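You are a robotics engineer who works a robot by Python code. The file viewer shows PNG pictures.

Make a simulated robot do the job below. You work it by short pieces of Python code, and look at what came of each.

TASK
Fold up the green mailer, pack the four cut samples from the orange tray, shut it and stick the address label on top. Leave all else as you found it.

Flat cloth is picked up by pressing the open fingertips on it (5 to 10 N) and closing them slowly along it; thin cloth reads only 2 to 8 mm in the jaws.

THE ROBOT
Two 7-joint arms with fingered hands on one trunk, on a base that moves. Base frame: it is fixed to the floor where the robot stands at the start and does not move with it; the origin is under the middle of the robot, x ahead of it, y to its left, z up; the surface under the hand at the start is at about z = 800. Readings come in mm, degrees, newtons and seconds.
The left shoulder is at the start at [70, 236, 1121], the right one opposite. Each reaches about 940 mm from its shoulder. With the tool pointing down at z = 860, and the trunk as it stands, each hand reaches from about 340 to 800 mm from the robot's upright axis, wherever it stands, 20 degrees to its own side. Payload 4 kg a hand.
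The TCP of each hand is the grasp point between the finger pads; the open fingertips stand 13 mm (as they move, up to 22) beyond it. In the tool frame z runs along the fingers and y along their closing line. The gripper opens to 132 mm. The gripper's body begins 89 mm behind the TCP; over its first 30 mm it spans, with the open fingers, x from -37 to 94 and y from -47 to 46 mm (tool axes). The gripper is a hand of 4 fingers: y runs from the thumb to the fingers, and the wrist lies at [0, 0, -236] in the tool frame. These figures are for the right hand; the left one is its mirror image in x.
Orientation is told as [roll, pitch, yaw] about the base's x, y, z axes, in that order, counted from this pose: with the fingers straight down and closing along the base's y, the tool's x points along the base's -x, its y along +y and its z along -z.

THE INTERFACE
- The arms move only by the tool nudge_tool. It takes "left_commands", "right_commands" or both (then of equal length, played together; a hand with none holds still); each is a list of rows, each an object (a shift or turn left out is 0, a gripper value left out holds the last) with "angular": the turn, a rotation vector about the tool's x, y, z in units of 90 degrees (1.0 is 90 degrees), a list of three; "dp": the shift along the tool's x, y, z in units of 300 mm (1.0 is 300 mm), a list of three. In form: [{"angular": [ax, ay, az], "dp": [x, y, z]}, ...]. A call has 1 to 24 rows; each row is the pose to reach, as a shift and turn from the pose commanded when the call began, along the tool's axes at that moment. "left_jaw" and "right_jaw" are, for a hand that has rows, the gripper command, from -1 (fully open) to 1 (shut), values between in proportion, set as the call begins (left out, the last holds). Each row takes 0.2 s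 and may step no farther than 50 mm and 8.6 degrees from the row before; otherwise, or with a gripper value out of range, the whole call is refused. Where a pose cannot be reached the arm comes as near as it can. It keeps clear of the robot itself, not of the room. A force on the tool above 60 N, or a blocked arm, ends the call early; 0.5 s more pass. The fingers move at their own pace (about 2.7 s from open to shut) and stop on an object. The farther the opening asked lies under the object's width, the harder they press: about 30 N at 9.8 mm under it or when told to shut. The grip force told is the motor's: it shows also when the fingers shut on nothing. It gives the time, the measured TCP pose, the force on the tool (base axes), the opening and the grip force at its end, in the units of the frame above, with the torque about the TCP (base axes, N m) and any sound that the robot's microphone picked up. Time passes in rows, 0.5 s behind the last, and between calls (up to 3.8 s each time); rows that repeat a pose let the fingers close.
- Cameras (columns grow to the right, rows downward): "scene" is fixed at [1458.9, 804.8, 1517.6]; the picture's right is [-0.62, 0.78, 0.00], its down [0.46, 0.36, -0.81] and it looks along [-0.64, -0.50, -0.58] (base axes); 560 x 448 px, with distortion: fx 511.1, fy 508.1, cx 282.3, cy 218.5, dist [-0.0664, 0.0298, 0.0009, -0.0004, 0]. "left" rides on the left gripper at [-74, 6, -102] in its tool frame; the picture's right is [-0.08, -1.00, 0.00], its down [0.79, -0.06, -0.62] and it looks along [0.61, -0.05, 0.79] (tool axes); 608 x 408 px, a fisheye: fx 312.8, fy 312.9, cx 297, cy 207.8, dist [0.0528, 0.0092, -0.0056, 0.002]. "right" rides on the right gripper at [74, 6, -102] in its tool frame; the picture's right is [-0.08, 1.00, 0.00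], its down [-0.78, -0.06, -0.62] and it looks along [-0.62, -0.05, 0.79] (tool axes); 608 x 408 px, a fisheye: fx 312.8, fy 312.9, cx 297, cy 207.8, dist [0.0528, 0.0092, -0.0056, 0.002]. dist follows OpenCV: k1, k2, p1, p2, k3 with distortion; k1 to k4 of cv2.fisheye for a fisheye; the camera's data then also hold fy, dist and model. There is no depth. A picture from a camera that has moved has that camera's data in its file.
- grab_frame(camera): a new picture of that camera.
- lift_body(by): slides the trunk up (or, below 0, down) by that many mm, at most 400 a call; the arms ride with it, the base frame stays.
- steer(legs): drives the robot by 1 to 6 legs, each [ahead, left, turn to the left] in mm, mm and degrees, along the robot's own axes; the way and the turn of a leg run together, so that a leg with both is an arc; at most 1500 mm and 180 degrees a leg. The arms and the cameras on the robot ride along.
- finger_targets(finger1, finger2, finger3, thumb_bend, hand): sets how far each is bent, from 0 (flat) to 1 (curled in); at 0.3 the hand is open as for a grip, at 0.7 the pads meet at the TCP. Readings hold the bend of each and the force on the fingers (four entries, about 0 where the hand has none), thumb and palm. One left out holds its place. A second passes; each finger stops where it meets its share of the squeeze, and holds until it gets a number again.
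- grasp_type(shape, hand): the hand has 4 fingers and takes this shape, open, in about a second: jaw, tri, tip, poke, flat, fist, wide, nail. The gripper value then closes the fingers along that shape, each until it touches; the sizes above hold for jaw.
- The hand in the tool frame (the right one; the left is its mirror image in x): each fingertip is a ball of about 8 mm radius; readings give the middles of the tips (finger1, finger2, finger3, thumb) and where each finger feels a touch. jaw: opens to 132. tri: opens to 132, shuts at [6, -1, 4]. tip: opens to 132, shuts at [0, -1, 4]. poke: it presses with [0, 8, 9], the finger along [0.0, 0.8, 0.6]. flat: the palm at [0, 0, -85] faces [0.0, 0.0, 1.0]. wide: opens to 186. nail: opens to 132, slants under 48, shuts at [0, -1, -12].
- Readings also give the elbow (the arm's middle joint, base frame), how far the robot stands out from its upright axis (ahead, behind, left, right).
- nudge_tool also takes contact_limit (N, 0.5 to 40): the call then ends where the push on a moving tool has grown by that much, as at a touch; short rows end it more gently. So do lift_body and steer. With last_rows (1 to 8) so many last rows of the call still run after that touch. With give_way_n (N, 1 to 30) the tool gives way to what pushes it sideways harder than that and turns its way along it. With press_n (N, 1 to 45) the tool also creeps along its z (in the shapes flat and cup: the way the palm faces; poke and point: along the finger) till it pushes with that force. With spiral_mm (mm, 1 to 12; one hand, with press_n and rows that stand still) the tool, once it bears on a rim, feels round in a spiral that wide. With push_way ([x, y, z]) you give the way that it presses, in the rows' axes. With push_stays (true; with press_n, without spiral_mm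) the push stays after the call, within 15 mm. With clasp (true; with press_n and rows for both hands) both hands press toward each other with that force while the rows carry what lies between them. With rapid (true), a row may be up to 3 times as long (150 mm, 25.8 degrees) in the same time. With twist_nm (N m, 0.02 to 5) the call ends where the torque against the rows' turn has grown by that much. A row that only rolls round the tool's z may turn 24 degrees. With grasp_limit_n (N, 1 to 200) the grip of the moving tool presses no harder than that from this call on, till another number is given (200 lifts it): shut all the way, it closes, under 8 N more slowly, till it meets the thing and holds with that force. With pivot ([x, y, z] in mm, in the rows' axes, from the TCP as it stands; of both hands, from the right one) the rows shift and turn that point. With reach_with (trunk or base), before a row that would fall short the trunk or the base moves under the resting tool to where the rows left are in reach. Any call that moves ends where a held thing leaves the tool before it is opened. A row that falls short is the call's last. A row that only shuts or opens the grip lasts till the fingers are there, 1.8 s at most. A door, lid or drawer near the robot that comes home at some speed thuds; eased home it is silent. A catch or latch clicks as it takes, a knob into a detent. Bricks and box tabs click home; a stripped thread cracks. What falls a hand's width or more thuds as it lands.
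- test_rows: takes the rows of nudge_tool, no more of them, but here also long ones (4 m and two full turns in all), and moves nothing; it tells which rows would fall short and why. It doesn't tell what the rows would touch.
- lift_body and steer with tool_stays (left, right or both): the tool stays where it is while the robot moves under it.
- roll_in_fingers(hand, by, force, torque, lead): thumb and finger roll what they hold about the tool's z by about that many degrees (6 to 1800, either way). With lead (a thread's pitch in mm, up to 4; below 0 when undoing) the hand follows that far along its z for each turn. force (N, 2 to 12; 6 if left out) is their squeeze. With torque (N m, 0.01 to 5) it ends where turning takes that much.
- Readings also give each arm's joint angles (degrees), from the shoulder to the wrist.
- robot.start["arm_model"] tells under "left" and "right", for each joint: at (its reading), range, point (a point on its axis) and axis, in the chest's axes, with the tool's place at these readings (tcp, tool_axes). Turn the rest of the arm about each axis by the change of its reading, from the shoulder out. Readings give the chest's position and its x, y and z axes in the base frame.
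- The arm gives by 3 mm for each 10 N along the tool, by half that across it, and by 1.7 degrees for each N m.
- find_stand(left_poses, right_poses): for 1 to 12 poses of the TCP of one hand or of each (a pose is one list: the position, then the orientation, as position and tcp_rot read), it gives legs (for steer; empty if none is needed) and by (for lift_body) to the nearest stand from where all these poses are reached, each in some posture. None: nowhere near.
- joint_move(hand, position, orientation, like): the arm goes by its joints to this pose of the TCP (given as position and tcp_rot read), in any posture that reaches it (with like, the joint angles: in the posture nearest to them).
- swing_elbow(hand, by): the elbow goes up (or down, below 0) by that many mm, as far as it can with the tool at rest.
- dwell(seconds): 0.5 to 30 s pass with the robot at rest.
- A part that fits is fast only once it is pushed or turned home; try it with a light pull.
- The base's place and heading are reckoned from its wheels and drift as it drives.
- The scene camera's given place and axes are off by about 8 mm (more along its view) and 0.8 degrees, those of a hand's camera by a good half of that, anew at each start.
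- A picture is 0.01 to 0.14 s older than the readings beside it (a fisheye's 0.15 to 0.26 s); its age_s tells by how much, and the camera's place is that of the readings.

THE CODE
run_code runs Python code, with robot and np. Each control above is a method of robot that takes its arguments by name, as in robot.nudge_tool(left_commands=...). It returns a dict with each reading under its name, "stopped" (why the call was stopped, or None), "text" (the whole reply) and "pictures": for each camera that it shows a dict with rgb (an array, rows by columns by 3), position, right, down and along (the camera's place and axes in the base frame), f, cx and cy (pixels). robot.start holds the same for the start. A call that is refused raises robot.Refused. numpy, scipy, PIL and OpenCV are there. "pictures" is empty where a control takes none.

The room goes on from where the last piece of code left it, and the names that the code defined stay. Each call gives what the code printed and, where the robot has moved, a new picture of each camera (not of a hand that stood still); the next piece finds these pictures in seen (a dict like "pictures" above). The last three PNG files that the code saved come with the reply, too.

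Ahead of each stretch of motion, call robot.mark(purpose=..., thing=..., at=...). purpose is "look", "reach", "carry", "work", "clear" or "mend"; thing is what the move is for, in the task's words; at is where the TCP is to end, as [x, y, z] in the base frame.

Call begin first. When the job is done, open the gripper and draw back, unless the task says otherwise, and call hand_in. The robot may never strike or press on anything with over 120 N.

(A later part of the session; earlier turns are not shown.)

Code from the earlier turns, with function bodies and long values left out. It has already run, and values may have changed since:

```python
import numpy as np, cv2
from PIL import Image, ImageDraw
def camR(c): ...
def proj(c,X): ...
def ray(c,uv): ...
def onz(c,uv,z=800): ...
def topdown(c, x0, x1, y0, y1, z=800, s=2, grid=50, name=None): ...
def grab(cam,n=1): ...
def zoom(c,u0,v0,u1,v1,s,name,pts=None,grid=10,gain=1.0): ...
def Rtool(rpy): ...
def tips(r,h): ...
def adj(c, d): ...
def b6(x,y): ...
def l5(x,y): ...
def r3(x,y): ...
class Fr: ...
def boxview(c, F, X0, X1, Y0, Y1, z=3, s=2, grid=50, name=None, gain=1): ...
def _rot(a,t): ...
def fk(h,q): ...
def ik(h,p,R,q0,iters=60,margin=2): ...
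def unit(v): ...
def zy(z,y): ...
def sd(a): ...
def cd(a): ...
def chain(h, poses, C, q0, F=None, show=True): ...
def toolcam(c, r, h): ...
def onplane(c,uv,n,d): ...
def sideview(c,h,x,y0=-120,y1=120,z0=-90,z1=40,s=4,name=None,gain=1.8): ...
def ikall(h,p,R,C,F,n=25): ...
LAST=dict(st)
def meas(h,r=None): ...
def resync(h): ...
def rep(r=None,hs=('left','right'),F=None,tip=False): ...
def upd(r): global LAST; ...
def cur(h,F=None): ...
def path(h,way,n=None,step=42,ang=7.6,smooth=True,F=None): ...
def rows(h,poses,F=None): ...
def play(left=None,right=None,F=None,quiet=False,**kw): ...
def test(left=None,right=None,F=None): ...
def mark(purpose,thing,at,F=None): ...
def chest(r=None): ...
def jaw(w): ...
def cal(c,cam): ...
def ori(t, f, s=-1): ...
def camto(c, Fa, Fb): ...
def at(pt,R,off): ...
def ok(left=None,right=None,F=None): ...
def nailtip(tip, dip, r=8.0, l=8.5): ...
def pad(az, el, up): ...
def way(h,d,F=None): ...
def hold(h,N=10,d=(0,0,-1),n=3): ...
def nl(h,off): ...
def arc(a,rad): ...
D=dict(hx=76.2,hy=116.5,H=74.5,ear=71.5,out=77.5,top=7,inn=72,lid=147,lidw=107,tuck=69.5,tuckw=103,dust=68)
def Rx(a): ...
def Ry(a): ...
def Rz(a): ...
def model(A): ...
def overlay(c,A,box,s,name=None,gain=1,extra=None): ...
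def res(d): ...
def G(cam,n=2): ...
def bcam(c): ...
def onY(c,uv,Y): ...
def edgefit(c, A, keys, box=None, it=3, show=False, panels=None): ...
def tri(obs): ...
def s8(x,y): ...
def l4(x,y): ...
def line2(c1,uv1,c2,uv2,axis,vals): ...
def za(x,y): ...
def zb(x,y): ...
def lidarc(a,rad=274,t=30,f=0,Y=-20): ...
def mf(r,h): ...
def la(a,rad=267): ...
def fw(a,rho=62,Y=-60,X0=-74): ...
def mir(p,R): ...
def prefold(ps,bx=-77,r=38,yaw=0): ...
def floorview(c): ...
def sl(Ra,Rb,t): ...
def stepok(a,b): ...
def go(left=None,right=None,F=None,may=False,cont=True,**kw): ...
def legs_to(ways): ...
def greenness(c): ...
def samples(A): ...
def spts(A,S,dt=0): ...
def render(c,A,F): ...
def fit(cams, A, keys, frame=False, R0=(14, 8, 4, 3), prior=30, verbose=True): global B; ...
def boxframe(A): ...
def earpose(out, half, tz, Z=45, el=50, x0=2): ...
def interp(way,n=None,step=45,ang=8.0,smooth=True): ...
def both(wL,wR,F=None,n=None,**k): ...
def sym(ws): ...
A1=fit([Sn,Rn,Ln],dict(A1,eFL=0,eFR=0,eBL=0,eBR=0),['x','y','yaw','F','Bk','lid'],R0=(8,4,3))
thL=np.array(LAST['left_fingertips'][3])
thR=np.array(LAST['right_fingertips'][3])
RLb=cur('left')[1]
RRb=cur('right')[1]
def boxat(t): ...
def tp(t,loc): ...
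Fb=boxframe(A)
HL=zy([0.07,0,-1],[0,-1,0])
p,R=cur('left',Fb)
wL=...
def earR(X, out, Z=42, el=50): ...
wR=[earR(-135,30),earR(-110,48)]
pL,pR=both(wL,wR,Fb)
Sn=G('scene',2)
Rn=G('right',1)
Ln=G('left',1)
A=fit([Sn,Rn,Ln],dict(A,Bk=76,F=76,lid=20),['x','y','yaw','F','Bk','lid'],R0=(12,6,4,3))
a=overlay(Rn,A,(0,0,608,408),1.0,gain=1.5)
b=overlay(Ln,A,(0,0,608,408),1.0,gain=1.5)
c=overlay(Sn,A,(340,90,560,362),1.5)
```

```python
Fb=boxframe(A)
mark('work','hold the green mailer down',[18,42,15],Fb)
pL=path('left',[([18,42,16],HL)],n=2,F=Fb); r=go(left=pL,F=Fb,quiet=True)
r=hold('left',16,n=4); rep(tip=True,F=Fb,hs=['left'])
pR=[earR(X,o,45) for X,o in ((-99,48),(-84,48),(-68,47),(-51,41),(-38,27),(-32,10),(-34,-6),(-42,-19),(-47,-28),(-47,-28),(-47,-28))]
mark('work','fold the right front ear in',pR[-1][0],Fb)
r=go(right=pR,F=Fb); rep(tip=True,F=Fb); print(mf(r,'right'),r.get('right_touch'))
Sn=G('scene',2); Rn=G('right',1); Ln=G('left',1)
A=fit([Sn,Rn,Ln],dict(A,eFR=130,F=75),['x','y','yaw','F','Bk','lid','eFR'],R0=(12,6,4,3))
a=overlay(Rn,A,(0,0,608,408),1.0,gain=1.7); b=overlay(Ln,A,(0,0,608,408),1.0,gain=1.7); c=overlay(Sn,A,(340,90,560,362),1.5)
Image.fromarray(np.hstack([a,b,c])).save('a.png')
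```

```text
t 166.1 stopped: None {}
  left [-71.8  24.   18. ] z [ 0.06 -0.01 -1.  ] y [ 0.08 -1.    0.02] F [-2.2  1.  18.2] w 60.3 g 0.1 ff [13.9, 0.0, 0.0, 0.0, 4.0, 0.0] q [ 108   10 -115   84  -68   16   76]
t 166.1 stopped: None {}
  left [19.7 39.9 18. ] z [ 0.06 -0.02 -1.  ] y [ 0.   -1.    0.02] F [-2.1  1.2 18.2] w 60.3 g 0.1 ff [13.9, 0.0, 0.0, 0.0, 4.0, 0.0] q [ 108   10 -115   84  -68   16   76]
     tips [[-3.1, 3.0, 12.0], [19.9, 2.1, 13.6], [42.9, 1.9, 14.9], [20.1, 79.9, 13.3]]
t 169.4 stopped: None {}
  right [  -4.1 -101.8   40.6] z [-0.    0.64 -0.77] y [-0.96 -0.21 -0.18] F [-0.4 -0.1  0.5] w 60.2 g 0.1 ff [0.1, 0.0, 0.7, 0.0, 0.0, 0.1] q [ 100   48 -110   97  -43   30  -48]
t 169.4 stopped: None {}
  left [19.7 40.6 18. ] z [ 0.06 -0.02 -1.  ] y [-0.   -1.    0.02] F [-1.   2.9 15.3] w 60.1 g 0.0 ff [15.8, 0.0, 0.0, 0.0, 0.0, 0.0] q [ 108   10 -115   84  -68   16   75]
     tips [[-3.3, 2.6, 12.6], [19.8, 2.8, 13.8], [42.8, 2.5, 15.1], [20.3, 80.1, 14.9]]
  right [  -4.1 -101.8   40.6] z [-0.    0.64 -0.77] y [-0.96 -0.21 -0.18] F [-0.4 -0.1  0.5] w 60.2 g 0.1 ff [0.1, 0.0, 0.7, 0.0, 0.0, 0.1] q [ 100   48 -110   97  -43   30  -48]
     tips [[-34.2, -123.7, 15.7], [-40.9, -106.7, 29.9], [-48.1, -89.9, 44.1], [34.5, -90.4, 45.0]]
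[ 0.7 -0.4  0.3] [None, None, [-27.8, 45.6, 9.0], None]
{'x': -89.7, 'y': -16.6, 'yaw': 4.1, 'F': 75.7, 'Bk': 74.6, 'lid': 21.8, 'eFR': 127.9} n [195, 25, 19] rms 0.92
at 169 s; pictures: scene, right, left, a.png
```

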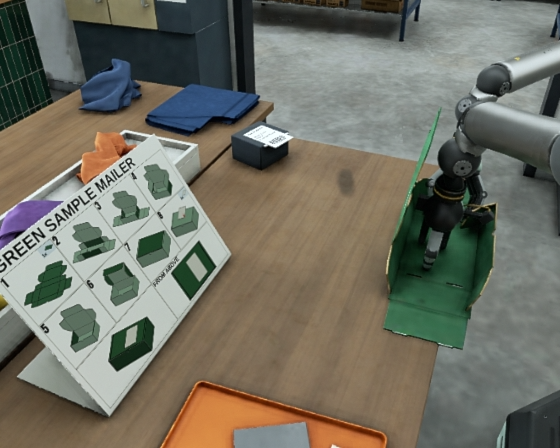

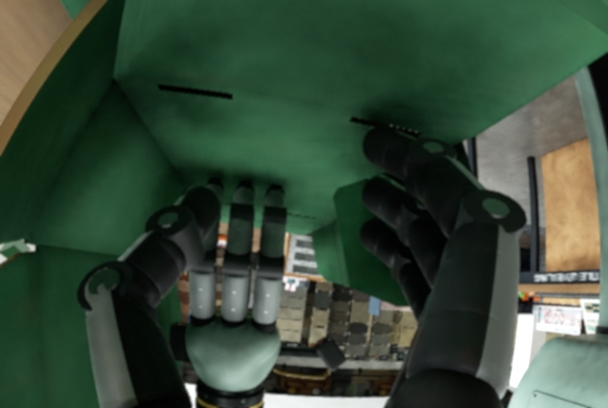

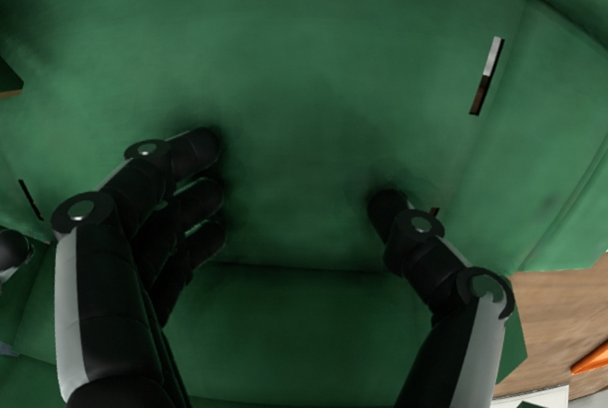

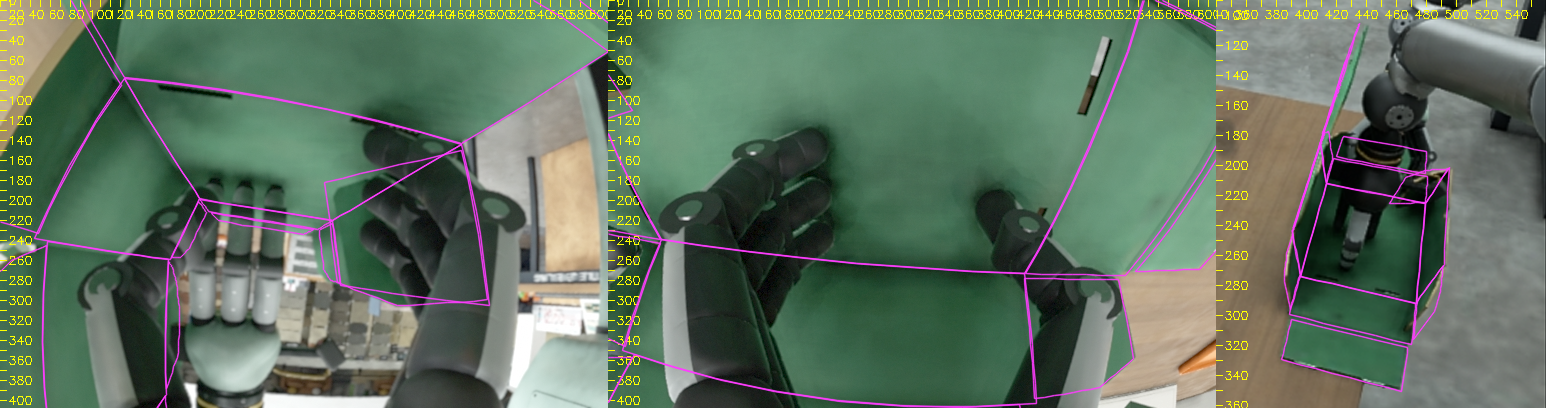

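```python
pR=[earR(X,o,45) for X,o in ((-49,-32),(-52,-36),(-55,-40),(-58,-43))]
r=go(right=pR,F=Fb,contact_limit=2.5); rep(tip=True,F=Fb,hs=['right'])
Rn=G('right',1); A=fit([Rn],dict(A,eFR=142),['eFR'],R0=(12,6,4))
def earT(X,out,Z=30,el=50,roll=-4):
    # right hand, 60 mm open; X, out: the thumb
    R=zy([0,cd(el),-sd(el)],[-1,0,0])@Rz(roll); return at([X,-115.5-out,Z],R,[0,-40,4])
pR=path('right',[earR(-42,-15,45),earR(-32,25,47),earR(-15,75,52),earT(100,100,42),earT(112,72,34),earT(106,50,32)],F=Fb,step=30)
mark('reach','green mailer, right back ear',pR[-1][0],Fb)
r=go(right=pR,F=Fb); rep(tip=True,F=Fb,hs=['right'])
Sn=G('scene',2); Rn=G('right',1)
A=fit([Sn,Rn],dict(A,eFR=75),['x','y','yaw','F','Bk','lid','eFR'],R0=(12,6,4,3))
a=overlay(Rn,A,(0,0,608,408),1.2,gain=1.7); c=overlay(Sn,A,(340,90,560,362),1.8)
Image.fromarray(np.hstack([a,c])).save('a.png')
```

```text
t 170.5 stopped: None {}
  right [-14.2 -85.7  39.2] z [ 0.    0.64 -0.77] y [-0.96 -0.21 -0.18] F [ 0.2 -1.6  0.2] w 59.7 g 0.1 ff [0.0, 0.1, 0.7, 0.0, 0.0, 0.1] q [ 100   47 -110  100  -42   27  -45]
t 170.5 stopped: None {}
  right [-14.2 -85.7  39.2] z [ 0.    0.64 -0.77] y [-0.96 -0.21 -0.18] F [ 0.2 -1.6  0.2] w 59.7 g 0.1 ff [0.0, 0.1, 0.7, 0.0, 0.0, 0.1] q [ 100   47 -110  100  -42   27  -45]
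     tips [[-44.3, -107.5, 14.3], [-51.0, -90.5, 28.4], [-57.0, -73.3, 42.0], [24.4, -74.3, 43.7]]
{'eFR': 142.0} n [23] rms 2.48 
t 172.8 stopped: None {}
  right [  66.1 -171.5   32.6] z [-0.    0.64 -0.77] y [-1.   -0.06 -0.04] F [ 0.1 -2.2  4.1] w 59.6 g 0.0 ff [3.4, 0.1, 0.1, 0.0, 0.0, 0.1] q [ 100   42 -114   76  -47   43  -48]
t 172.8 stopped: None {}
  right [  66.1 -171.5   32.6] z [-0.    0.64 -0.77] y [-1.   -0.06 -0.04] F [ 0.1 -2.2  4.1] w 59.6 g 0.0 ff [3.4, 0.1, 0.1, 0.0, 0.0, 0.1] q [ 100   42 -114   76  -47   43  -48]
     tips [[29.9, -187.4, 12.4], [27.9, -170.5, 27.0], [26.1, -152.8, 41.5], [104.9, -166.5, 31.7]]
{'x': -91.0, 'y': -18.0, 'yaw': 3.5, 'F': 71.3, 'Bk': 70.7, 'lid': 24.3, 'eFR': 84.0} n [168, 51] rms 1.16
at 173 s; pictures: scene, right, a.png
```

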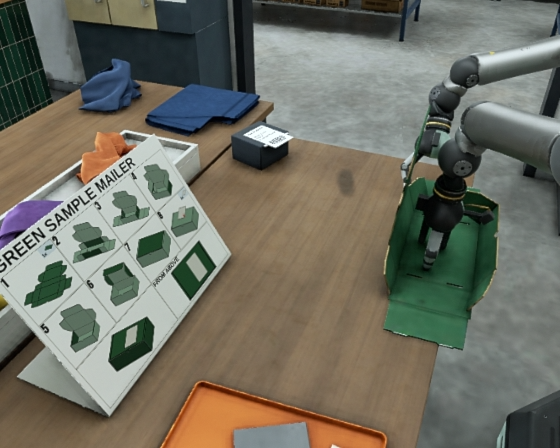

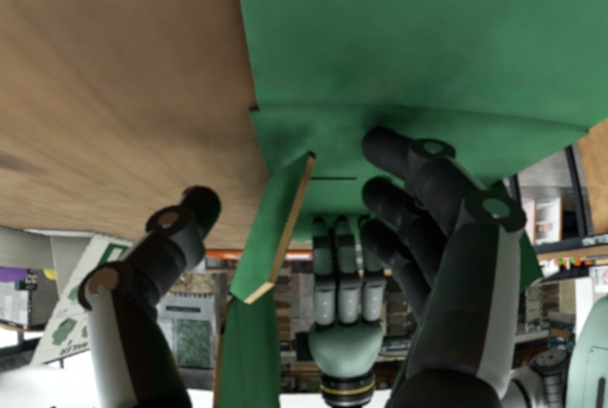

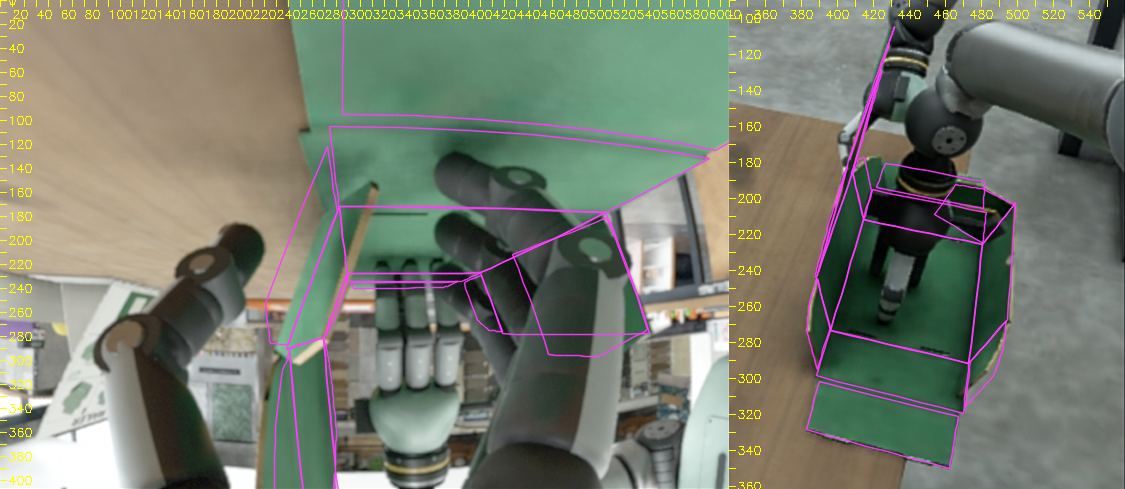

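```python
Sn=G('scene',2); Rn=G('right',2); Ln=G('left',1)
A=fit([Sn,Rn,Ln],dict(A,eBR=18,yaw=5,Bk=74,lid=21),['x','y','yaw','F','Bk','lid','eFR','eBR'],R0=(24,14,8,4,3))
a=overlay(Rn,A,(150,30,560,340),2,gain=1.7); c=overlay(Sn,A,(360,150,520,357),3)
Image.fromarray(np.hstack([a[:620],c[:620]])).save('a.png')
```

```text
{'x': -85.1, 'y': -18.7, 'yaw': 4.7, 'F': 66.0, 'Bk': 73.2, 'lid': 22.3, 'eFR': 62.9, 'eBR': 31.8} n [199, 56, 9] rms 0.99
at 173 s; pictures: a.png
```

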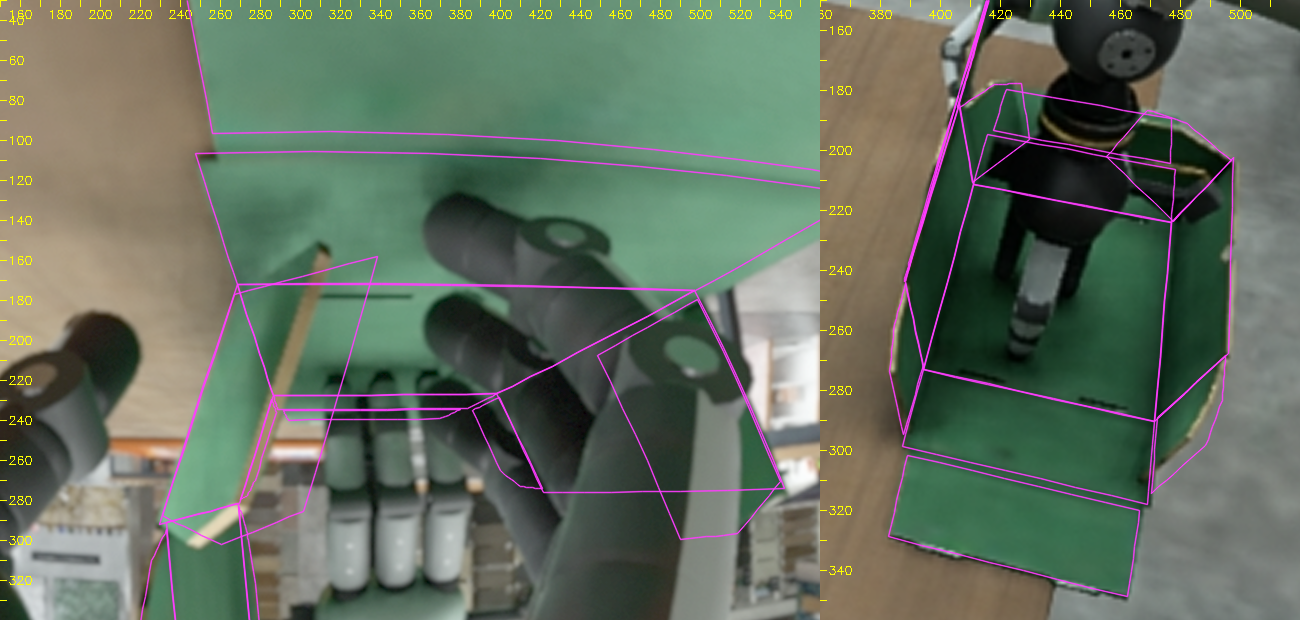

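```python
A=dict(A,eBR=20,eFL=12); Fb=boxframe(A); resync('right')
def earT(X,out,Z=41,el=50,roll=-9,w=82):
    R=zy([0,cd(el),-sd(el)],[-1,0,0])@Rz(roll); return at([X,-115.5-out,Z],R,[0,-w/2-10,4])
pR=[earT(112,52,38,roll=-6),earT(110,52),earT(100,50)]+[earT(X,o) for X,o in ((84,49),(68,47),(54,41),(48,27),(47,10),(48,-6),(50,-20),(53,-31),(56,-38),(56,-38))]
mark('work','fold the right back ear in',pR[-1][0],Fb)
r=go(right=pR,F=Fb,right_jaw=1-2*82/186); rep(tip=True,F=Fb); print(r.get('right_touch'))
Sn=G('scene',2); Rn=G('right',1)
A=fit([Sn,Rn],dict(A,eFR=140,eBR=140),['x','y','yaw','F','Bk','lid','eFR','eBR'],R0=(12,6,4,3))
a=overlay(Rn,A,(0,0,608,408),1.2,gain=2); c=overlay(Sn,A,(360,150,520,354),2.4)
Image.fromarray(np.hstack([a[:489],c[:489]])).save('a.png')
```

```text
t 175.7 stopped: None {}
  right [  4.8 -86.   39.5] z [ 0.01  0.64 -0.77] y [-0.99 -0.12 -0.11] F [0.5 0.7 0.4] w 81.5 g 0.0 ff [0.0, 0.1, 0.4, 0.0, 0.8, 0.1] q [  98   45 -108   95  -44   29  -41]
t 175.7 stopped: None {}
  left [16.9 42.6 18.1] z [ 0.06 -0.02 -1.  ] y [-0.01 -1.    0.02] F [-1.1  3.  15.1] w 60.3 g 0.2 ff [15.0, 0.0, 0.1, 0.0, 0.5, 0.0] q [ 108   10 -115   84  -68   16   75]
     tips [[-6.4, 4.7, 12.7], [16.6, 4.8, 13.9], [39.7, 4.3, 15.2], [17.4, 81.8, 13.5]]
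  right [  4.8 -86.   39.5] z [ 0.01  0.64 -0.77] y [-0.99 -0.12 -0.11] F [0.5 0.7 0.4] w 81.5 g 0.0 ff [0.0, 0.1, 0.4, 0.0, 0.8, 0.1] q [  98   45 -108   95  -44   29  -41]
     tips [[-39.7, -106.0, 15.4], [-42.6, -88.2, 30.2], [-46.3, -71.6, 44.4], [54.5, -77.6, 41.4]]
[None, None, [-28.9, 51.7, 14.0], [-5.8, -56.3, 12.9]]
{'x': -87.1, 'y': -20.7, 'yaw': 4.3, 'F': 67.9, 'Bk': 69.6, 'lid': 21.3, 'eFR': 186.1, 'eBR': 164.1} n [223, 44] rms 1.18
at 176 s; pictures: scene, right, a.png
```

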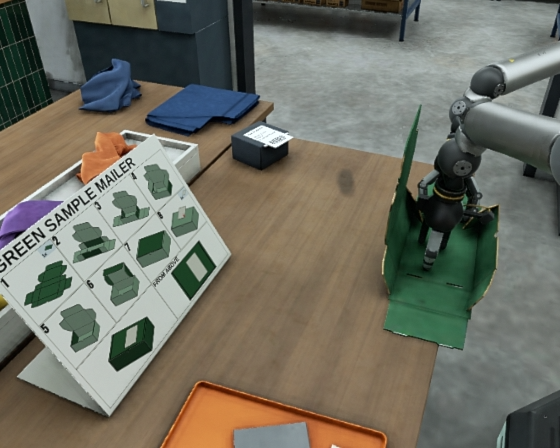

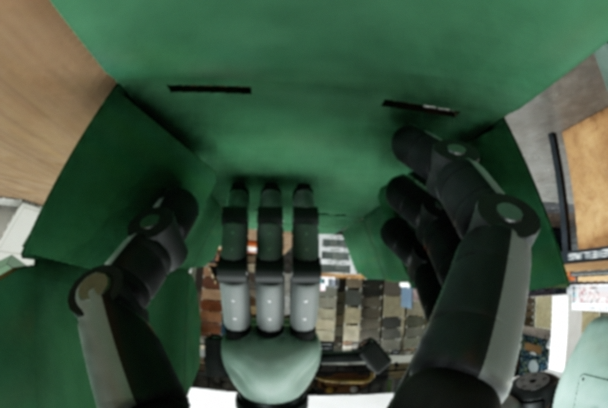

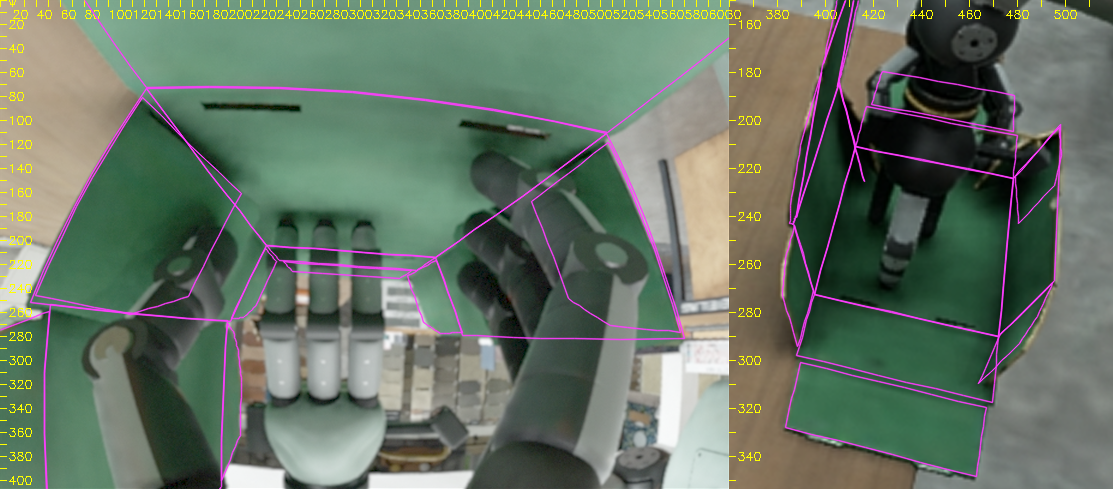

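```python
import inspect
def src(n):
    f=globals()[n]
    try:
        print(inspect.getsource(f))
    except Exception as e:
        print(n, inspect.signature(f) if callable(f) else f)
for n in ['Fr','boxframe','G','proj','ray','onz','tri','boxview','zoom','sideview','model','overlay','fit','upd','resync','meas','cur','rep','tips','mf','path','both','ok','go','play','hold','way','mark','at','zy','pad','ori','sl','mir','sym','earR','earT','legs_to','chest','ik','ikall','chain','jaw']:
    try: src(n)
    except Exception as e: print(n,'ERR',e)
print(A); print(D)
rep(F=Fb)
```

```text
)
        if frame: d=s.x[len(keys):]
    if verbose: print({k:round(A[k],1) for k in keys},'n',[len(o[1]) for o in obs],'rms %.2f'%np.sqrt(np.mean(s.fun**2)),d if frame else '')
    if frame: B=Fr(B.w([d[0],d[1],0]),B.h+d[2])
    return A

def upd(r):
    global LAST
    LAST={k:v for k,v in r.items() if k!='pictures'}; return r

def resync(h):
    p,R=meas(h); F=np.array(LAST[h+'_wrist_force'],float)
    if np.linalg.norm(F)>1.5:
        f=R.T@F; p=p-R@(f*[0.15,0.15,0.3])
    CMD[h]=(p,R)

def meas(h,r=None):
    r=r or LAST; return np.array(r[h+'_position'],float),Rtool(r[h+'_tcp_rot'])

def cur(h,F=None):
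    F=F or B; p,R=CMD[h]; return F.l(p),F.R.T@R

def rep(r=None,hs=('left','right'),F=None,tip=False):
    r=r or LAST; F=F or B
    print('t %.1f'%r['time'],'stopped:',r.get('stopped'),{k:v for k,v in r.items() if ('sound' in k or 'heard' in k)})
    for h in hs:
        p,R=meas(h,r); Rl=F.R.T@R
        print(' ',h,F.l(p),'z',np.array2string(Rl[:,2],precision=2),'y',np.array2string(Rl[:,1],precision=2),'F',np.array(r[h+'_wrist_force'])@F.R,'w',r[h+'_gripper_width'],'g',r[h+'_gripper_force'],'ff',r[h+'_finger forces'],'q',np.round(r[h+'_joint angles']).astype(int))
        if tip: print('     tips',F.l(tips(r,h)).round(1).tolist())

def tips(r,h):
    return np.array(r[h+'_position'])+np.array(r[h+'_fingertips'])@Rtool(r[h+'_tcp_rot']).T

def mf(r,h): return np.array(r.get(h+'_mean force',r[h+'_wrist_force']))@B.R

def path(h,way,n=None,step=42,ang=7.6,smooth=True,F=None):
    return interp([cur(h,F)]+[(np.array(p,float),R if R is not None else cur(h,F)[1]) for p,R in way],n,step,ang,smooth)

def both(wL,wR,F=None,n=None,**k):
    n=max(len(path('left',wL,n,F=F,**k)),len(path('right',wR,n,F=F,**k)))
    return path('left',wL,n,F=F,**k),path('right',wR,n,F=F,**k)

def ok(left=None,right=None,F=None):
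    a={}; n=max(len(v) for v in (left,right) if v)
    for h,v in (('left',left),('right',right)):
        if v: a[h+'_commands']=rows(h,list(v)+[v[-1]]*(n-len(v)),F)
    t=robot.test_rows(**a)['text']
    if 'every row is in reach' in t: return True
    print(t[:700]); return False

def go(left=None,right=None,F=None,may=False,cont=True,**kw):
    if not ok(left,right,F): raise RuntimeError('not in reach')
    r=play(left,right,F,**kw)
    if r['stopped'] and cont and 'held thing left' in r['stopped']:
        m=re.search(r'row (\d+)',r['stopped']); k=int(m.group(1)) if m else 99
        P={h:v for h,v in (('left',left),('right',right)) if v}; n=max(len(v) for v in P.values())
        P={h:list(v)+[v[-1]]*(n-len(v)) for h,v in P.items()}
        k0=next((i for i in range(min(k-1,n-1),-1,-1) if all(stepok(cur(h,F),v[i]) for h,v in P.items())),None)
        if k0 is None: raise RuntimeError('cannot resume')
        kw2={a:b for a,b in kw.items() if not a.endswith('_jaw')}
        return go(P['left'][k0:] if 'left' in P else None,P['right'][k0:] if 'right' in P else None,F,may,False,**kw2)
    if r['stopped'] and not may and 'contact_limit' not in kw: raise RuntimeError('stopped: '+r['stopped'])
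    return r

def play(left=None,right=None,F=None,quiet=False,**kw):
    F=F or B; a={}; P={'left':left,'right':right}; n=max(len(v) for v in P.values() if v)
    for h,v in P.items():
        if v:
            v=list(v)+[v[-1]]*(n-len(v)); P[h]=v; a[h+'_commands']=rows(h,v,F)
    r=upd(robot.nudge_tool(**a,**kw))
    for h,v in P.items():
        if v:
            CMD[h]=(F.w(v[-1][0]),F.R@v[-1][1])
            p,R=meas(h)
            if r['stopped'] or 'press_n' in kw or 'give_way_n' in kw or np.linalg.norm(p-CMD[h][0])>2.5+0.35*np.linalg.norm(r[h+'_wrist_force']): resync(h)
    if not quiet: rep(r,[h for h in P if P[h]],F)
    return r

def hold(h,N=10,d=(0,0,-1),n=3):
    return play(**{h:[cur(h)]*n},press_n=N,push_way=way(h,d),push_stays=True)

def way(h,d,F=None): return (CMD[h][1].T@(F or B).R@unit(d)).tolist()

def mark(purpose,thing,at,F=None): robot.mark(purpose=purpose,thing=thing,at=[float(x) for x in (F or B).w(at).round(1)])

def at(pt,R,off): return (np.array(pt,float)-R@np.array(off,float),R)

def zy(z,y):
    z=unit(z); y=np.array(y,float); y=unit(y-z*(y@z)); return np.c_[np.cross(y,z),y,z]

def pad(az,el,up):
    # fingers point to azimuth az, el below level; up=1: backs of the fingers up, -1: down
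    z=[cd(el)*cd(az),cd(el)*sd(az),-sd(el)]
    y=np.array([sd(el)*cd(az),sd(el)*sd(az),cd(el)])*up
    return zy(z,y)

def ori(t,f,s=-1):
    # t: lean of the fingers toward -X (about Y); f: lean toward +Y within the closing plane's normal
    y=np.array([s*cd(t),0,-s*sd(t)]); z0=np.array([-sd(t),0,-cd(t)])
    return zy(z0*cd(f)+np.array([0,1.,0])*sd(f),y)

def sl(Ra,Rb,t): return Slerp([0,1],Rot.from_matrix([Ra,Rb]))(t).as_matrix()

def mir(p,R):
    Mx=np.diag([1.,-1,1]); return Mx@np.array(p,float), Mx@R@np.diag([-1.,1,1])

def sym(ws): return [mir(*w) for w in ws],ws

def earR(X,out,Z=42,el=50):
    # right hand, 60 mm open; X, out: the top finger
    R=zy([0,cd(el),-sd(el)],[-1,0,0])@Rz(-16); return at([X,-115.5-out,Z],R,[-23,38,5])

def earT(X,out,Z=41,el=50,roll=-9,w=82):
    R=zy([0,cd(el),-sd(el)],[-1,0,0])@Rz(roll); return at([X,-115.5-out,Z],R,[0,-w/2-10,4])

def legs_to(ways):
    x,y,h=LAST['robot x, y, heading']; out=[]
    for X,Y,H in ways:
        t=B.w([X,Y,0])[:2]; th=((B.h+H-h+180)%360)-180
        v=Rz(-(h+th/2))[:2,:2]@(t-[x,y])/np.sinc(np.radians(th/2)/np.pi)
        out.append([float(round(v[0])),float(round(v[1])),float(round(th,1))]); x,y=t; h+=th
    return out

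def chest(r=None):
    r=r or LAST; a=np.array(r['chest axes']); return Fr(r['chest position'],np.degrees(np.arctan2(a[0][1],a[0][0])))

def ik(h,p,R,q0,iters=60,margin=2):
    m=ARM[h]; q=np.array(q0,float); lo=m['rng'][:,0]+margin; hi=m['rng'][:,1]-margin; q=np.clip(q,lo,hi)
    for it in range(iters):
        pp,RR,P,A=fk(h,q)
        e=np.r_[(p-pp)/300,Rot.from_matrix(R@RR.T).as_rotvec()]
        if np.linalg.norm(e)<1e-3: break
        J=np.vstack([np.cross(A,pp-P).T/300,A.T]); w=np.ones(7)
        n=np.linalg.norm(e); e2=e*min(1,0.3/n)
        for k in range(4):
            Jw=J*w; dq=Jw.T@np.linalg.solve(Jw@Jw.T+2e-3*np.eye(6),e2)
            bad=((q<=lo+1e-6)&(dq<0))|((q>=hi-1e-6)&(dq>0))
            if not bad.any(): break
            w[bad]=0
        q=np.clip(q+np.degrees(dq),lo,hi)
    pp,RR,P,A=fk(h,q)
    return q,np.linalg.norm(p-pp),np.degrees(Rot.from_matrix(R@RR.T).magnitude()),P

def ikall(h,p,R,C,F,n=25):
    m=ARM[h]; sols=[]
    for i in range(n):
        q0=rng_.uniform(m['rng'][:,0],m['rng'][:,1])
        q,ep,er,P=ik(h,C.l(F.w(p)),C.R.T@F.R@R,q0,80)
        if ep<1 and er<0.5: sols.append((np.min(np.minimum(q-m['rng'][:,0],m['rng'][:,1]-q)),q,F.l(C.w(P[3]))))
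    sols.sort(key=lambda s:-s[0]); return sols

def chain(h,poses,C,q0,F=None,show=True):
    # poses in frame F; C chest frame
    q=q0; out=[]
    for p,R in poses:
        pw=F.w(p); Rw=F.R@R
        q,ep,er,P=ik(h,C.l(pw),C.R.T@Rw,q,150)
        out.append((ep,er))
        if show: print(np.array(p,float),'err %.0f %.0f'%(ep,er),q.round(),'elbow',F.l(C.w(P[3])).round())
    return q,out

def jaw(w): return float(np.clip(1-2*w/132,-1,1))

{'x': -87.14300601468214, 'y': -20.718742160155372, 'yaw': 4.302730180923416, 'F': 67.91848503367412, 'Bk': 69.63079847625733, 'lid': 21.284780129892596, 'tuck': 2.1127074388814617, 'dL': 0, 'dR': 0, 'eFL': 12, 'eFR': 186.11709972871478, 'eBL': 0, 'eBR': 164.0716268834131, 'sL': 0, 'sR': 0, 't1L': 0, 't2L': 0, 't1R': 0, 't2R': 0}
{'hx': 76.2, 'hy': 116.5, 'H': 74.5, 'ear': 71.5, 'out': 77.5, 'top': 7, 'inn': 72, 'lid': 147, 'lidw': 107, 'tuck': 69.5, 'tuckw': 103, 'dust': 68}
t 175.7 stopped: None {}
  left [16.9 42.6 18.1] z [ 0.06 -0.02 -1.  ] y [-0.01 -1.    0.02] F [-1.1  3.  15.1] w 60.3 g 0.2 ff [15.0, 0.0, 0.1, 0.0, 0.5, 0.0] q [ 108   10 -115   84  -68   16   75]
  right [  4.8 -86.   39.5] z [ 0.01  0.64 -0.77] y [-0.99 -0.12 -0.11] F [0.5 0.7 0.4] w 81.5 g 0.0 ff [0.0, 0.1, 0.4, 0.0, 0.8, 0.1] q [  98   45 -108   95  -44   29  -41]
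at 176 s; pictures: none, as the robot has not moved
```

```python
from PIL import Image
cs=G('scene',3); cr=G('right',3); cl=G('left',3)
for n,c in (('s',cs),('r',cr),('l',cl)):
    im=Image.fromarray(np.clip(c['rgb'],0,255).astype(np.uint8)); im=im.resize((im.width*2,im.height*2),Image.LANCZOS); im.save(f'/tmp/{n}.png')
print(LAST.keys())
```

```text
dict_keys(['stopped', 'text', 'time', 'left_position', 'left_tcp_rot', 'left_wrist_force', 'left_still pressing with', 'left_moment', 'left_gripper_width', 'left_gripper_force', 'left_shape', 'left_bend', 'left_finger forces', 'left_fingertips', 'left_touch', 'left_joint angles', 'left_elbow', 'right_position', 'right_tcp_rot', 'right_wrist_force', 'right_moment', 'right_gripper_width', 'right_gripper_force', 'right_shape', 'right_bend', 'right_finger forces', 'right_fingertips', 'right_touch', 'right_joint angles', 'right_elbow', "right joints allow a turn about the tool's z of", 'trunk travel left (down, up)', 'robot x, y, heading', 'stands out', 'chest position', 'chest axes'])
at 176 s; pictures: s.png, r.png, l.png
```

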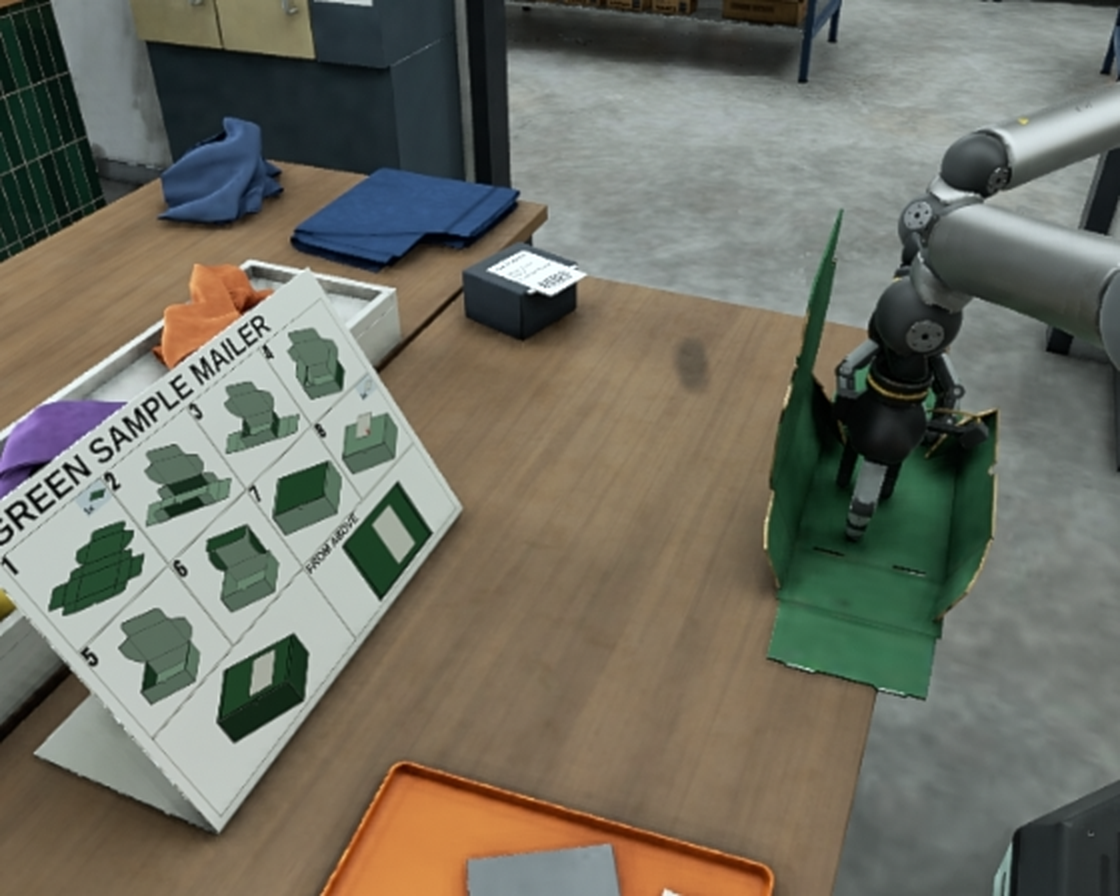

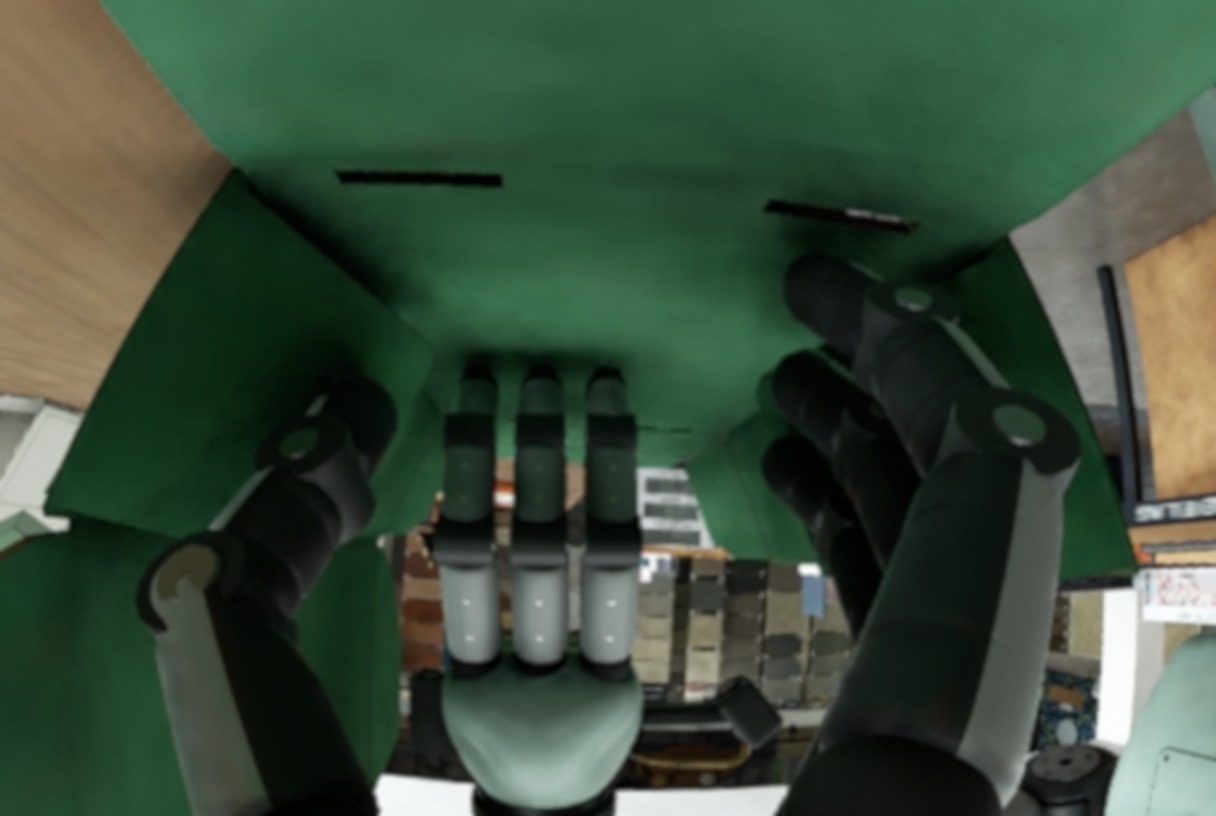

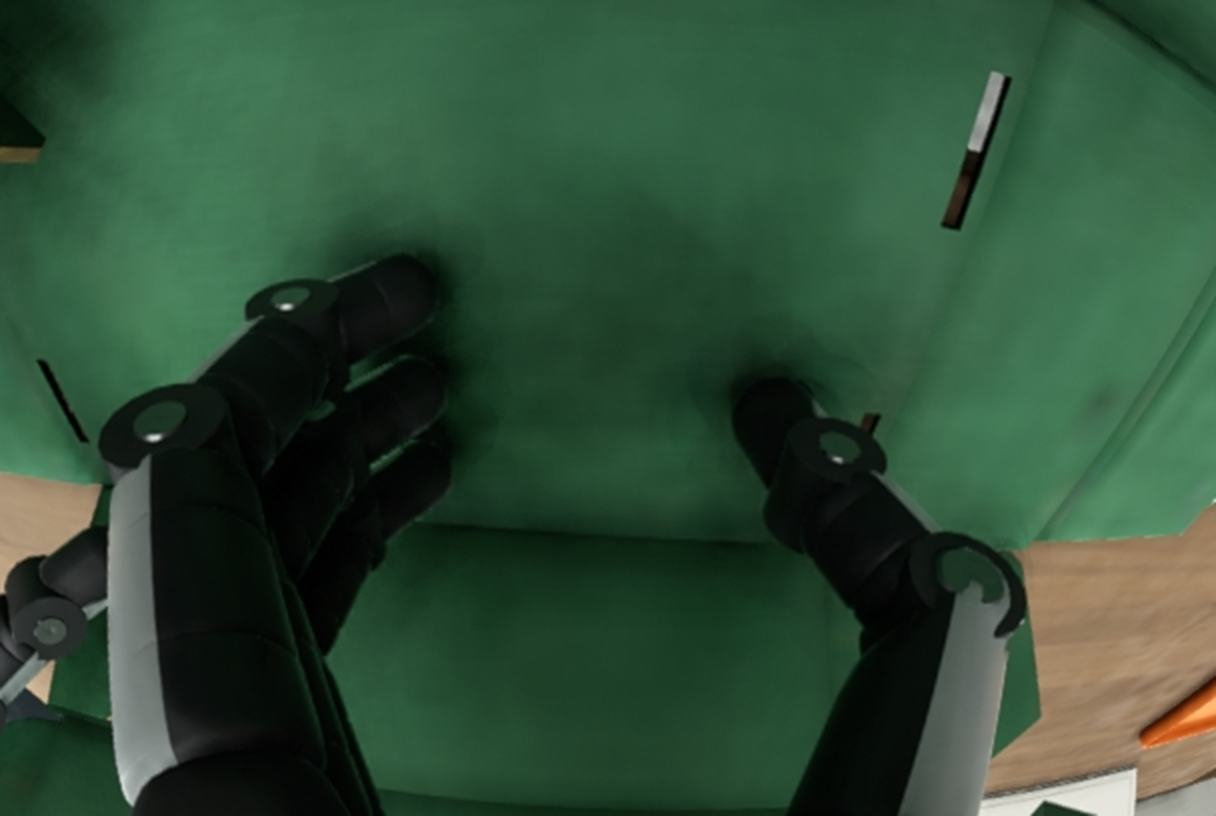

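```python
A.update(eFR=145,eBR=145,x=-85.1,y=-18.7,yaw=4.7)
overlay(cr,A,(0,0,608,408),2.2,'/tmp/a.png',gain=1.6)
overlay(cl,A,(0,0,608,408),2.2,'/tmp/b.png',gain=1.6)
overlay(cs,A,(370,90,520,360),4,'/tmp/c.png',gain=1.4)
print(LAST['text'])
```

```text
time: 175.7
left_position: [630.1, 502.8, 818.1]
left_tcp_rot: [1.2, 3.6, 108.8]
left_wrist_force: [2.5, 2.0, 15.1]
left_still pressing with: 16
left_moment: [0.22, 0.61, -0.11]
left_gripper_width: 60.3
left_gripper_force: 0.2
left_shape: wide
left_bend: [0.52, 0.52, 0.52, 0.52]
left_finger forces: [15.0, 0.0, 0.1, 0.0, 0.5, 0.0]
left_fingertips: [[-23.3, 38.0, 4.7], [-0.2, 37.7, 5.0], [22.9, 38.0, 5.1], [-0.1, -39.3, 3.8]]
left_touch: [[-28.2, 38.7, 13.6], -, -, [-6.0, -43.9, 14.0]]
left_joint angles: [107.8, 10.2, -115.1, 84.1, -67.7, 16.3, 75.3]
left_elbow: [800.9, 748.2, 1208.2]
right_position: [504.7, 471.8, 839.5]
right_tcp_rot: [-8.0, -39.4, 31.0]
right_wrist_force: [0.8, -0.2, 0.4]
right_moment: [-0.03, -0.05, -0.03]
right_gripper_width: 81.5
right_gripper_force: 0.0
right_shape: wide
right_bend: [0.45, 0.45, 0.45, 0.46]
right_finger forces: [0.0, 0.1, 0.4, 0.0, 0.8, 0.1]
right_fingertips: [[23.4, 48.8, 5.2], [0.1, 48.1, 5.3], [-22.1, 48.3, 5.1], [0.2, -50.3, 4.4]]
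right_touch: [-, -, [-28.9, 51.7, 14.0], [-5.8, -56.3, 12.9]]
right_joint angles: [98.4, 45.0, -108.0, 94.7, -43.9, 29.3, -40.8]
right_elbow: [82.8, 588.0, 1144.1]
right joints allow a turn about the tool's z of: [230.0, -150.0]
trunk travel left (down, up): [-595.0, 345.0]
robot x, y, heading: [420.6, 1048.1, -72.4]
stands out: [652.0, 288.0, 345.0, 540.0]
chest position: [421.9, 1045.4, 1115.0]
chest axes: [[0.3025, -0.9531, -0.0025], [0.9531, 0.3025, 0.0006], [0.0002, -0.0026, 1.0]]
at 176 s; pictures: a.png, b.png, c.png
```

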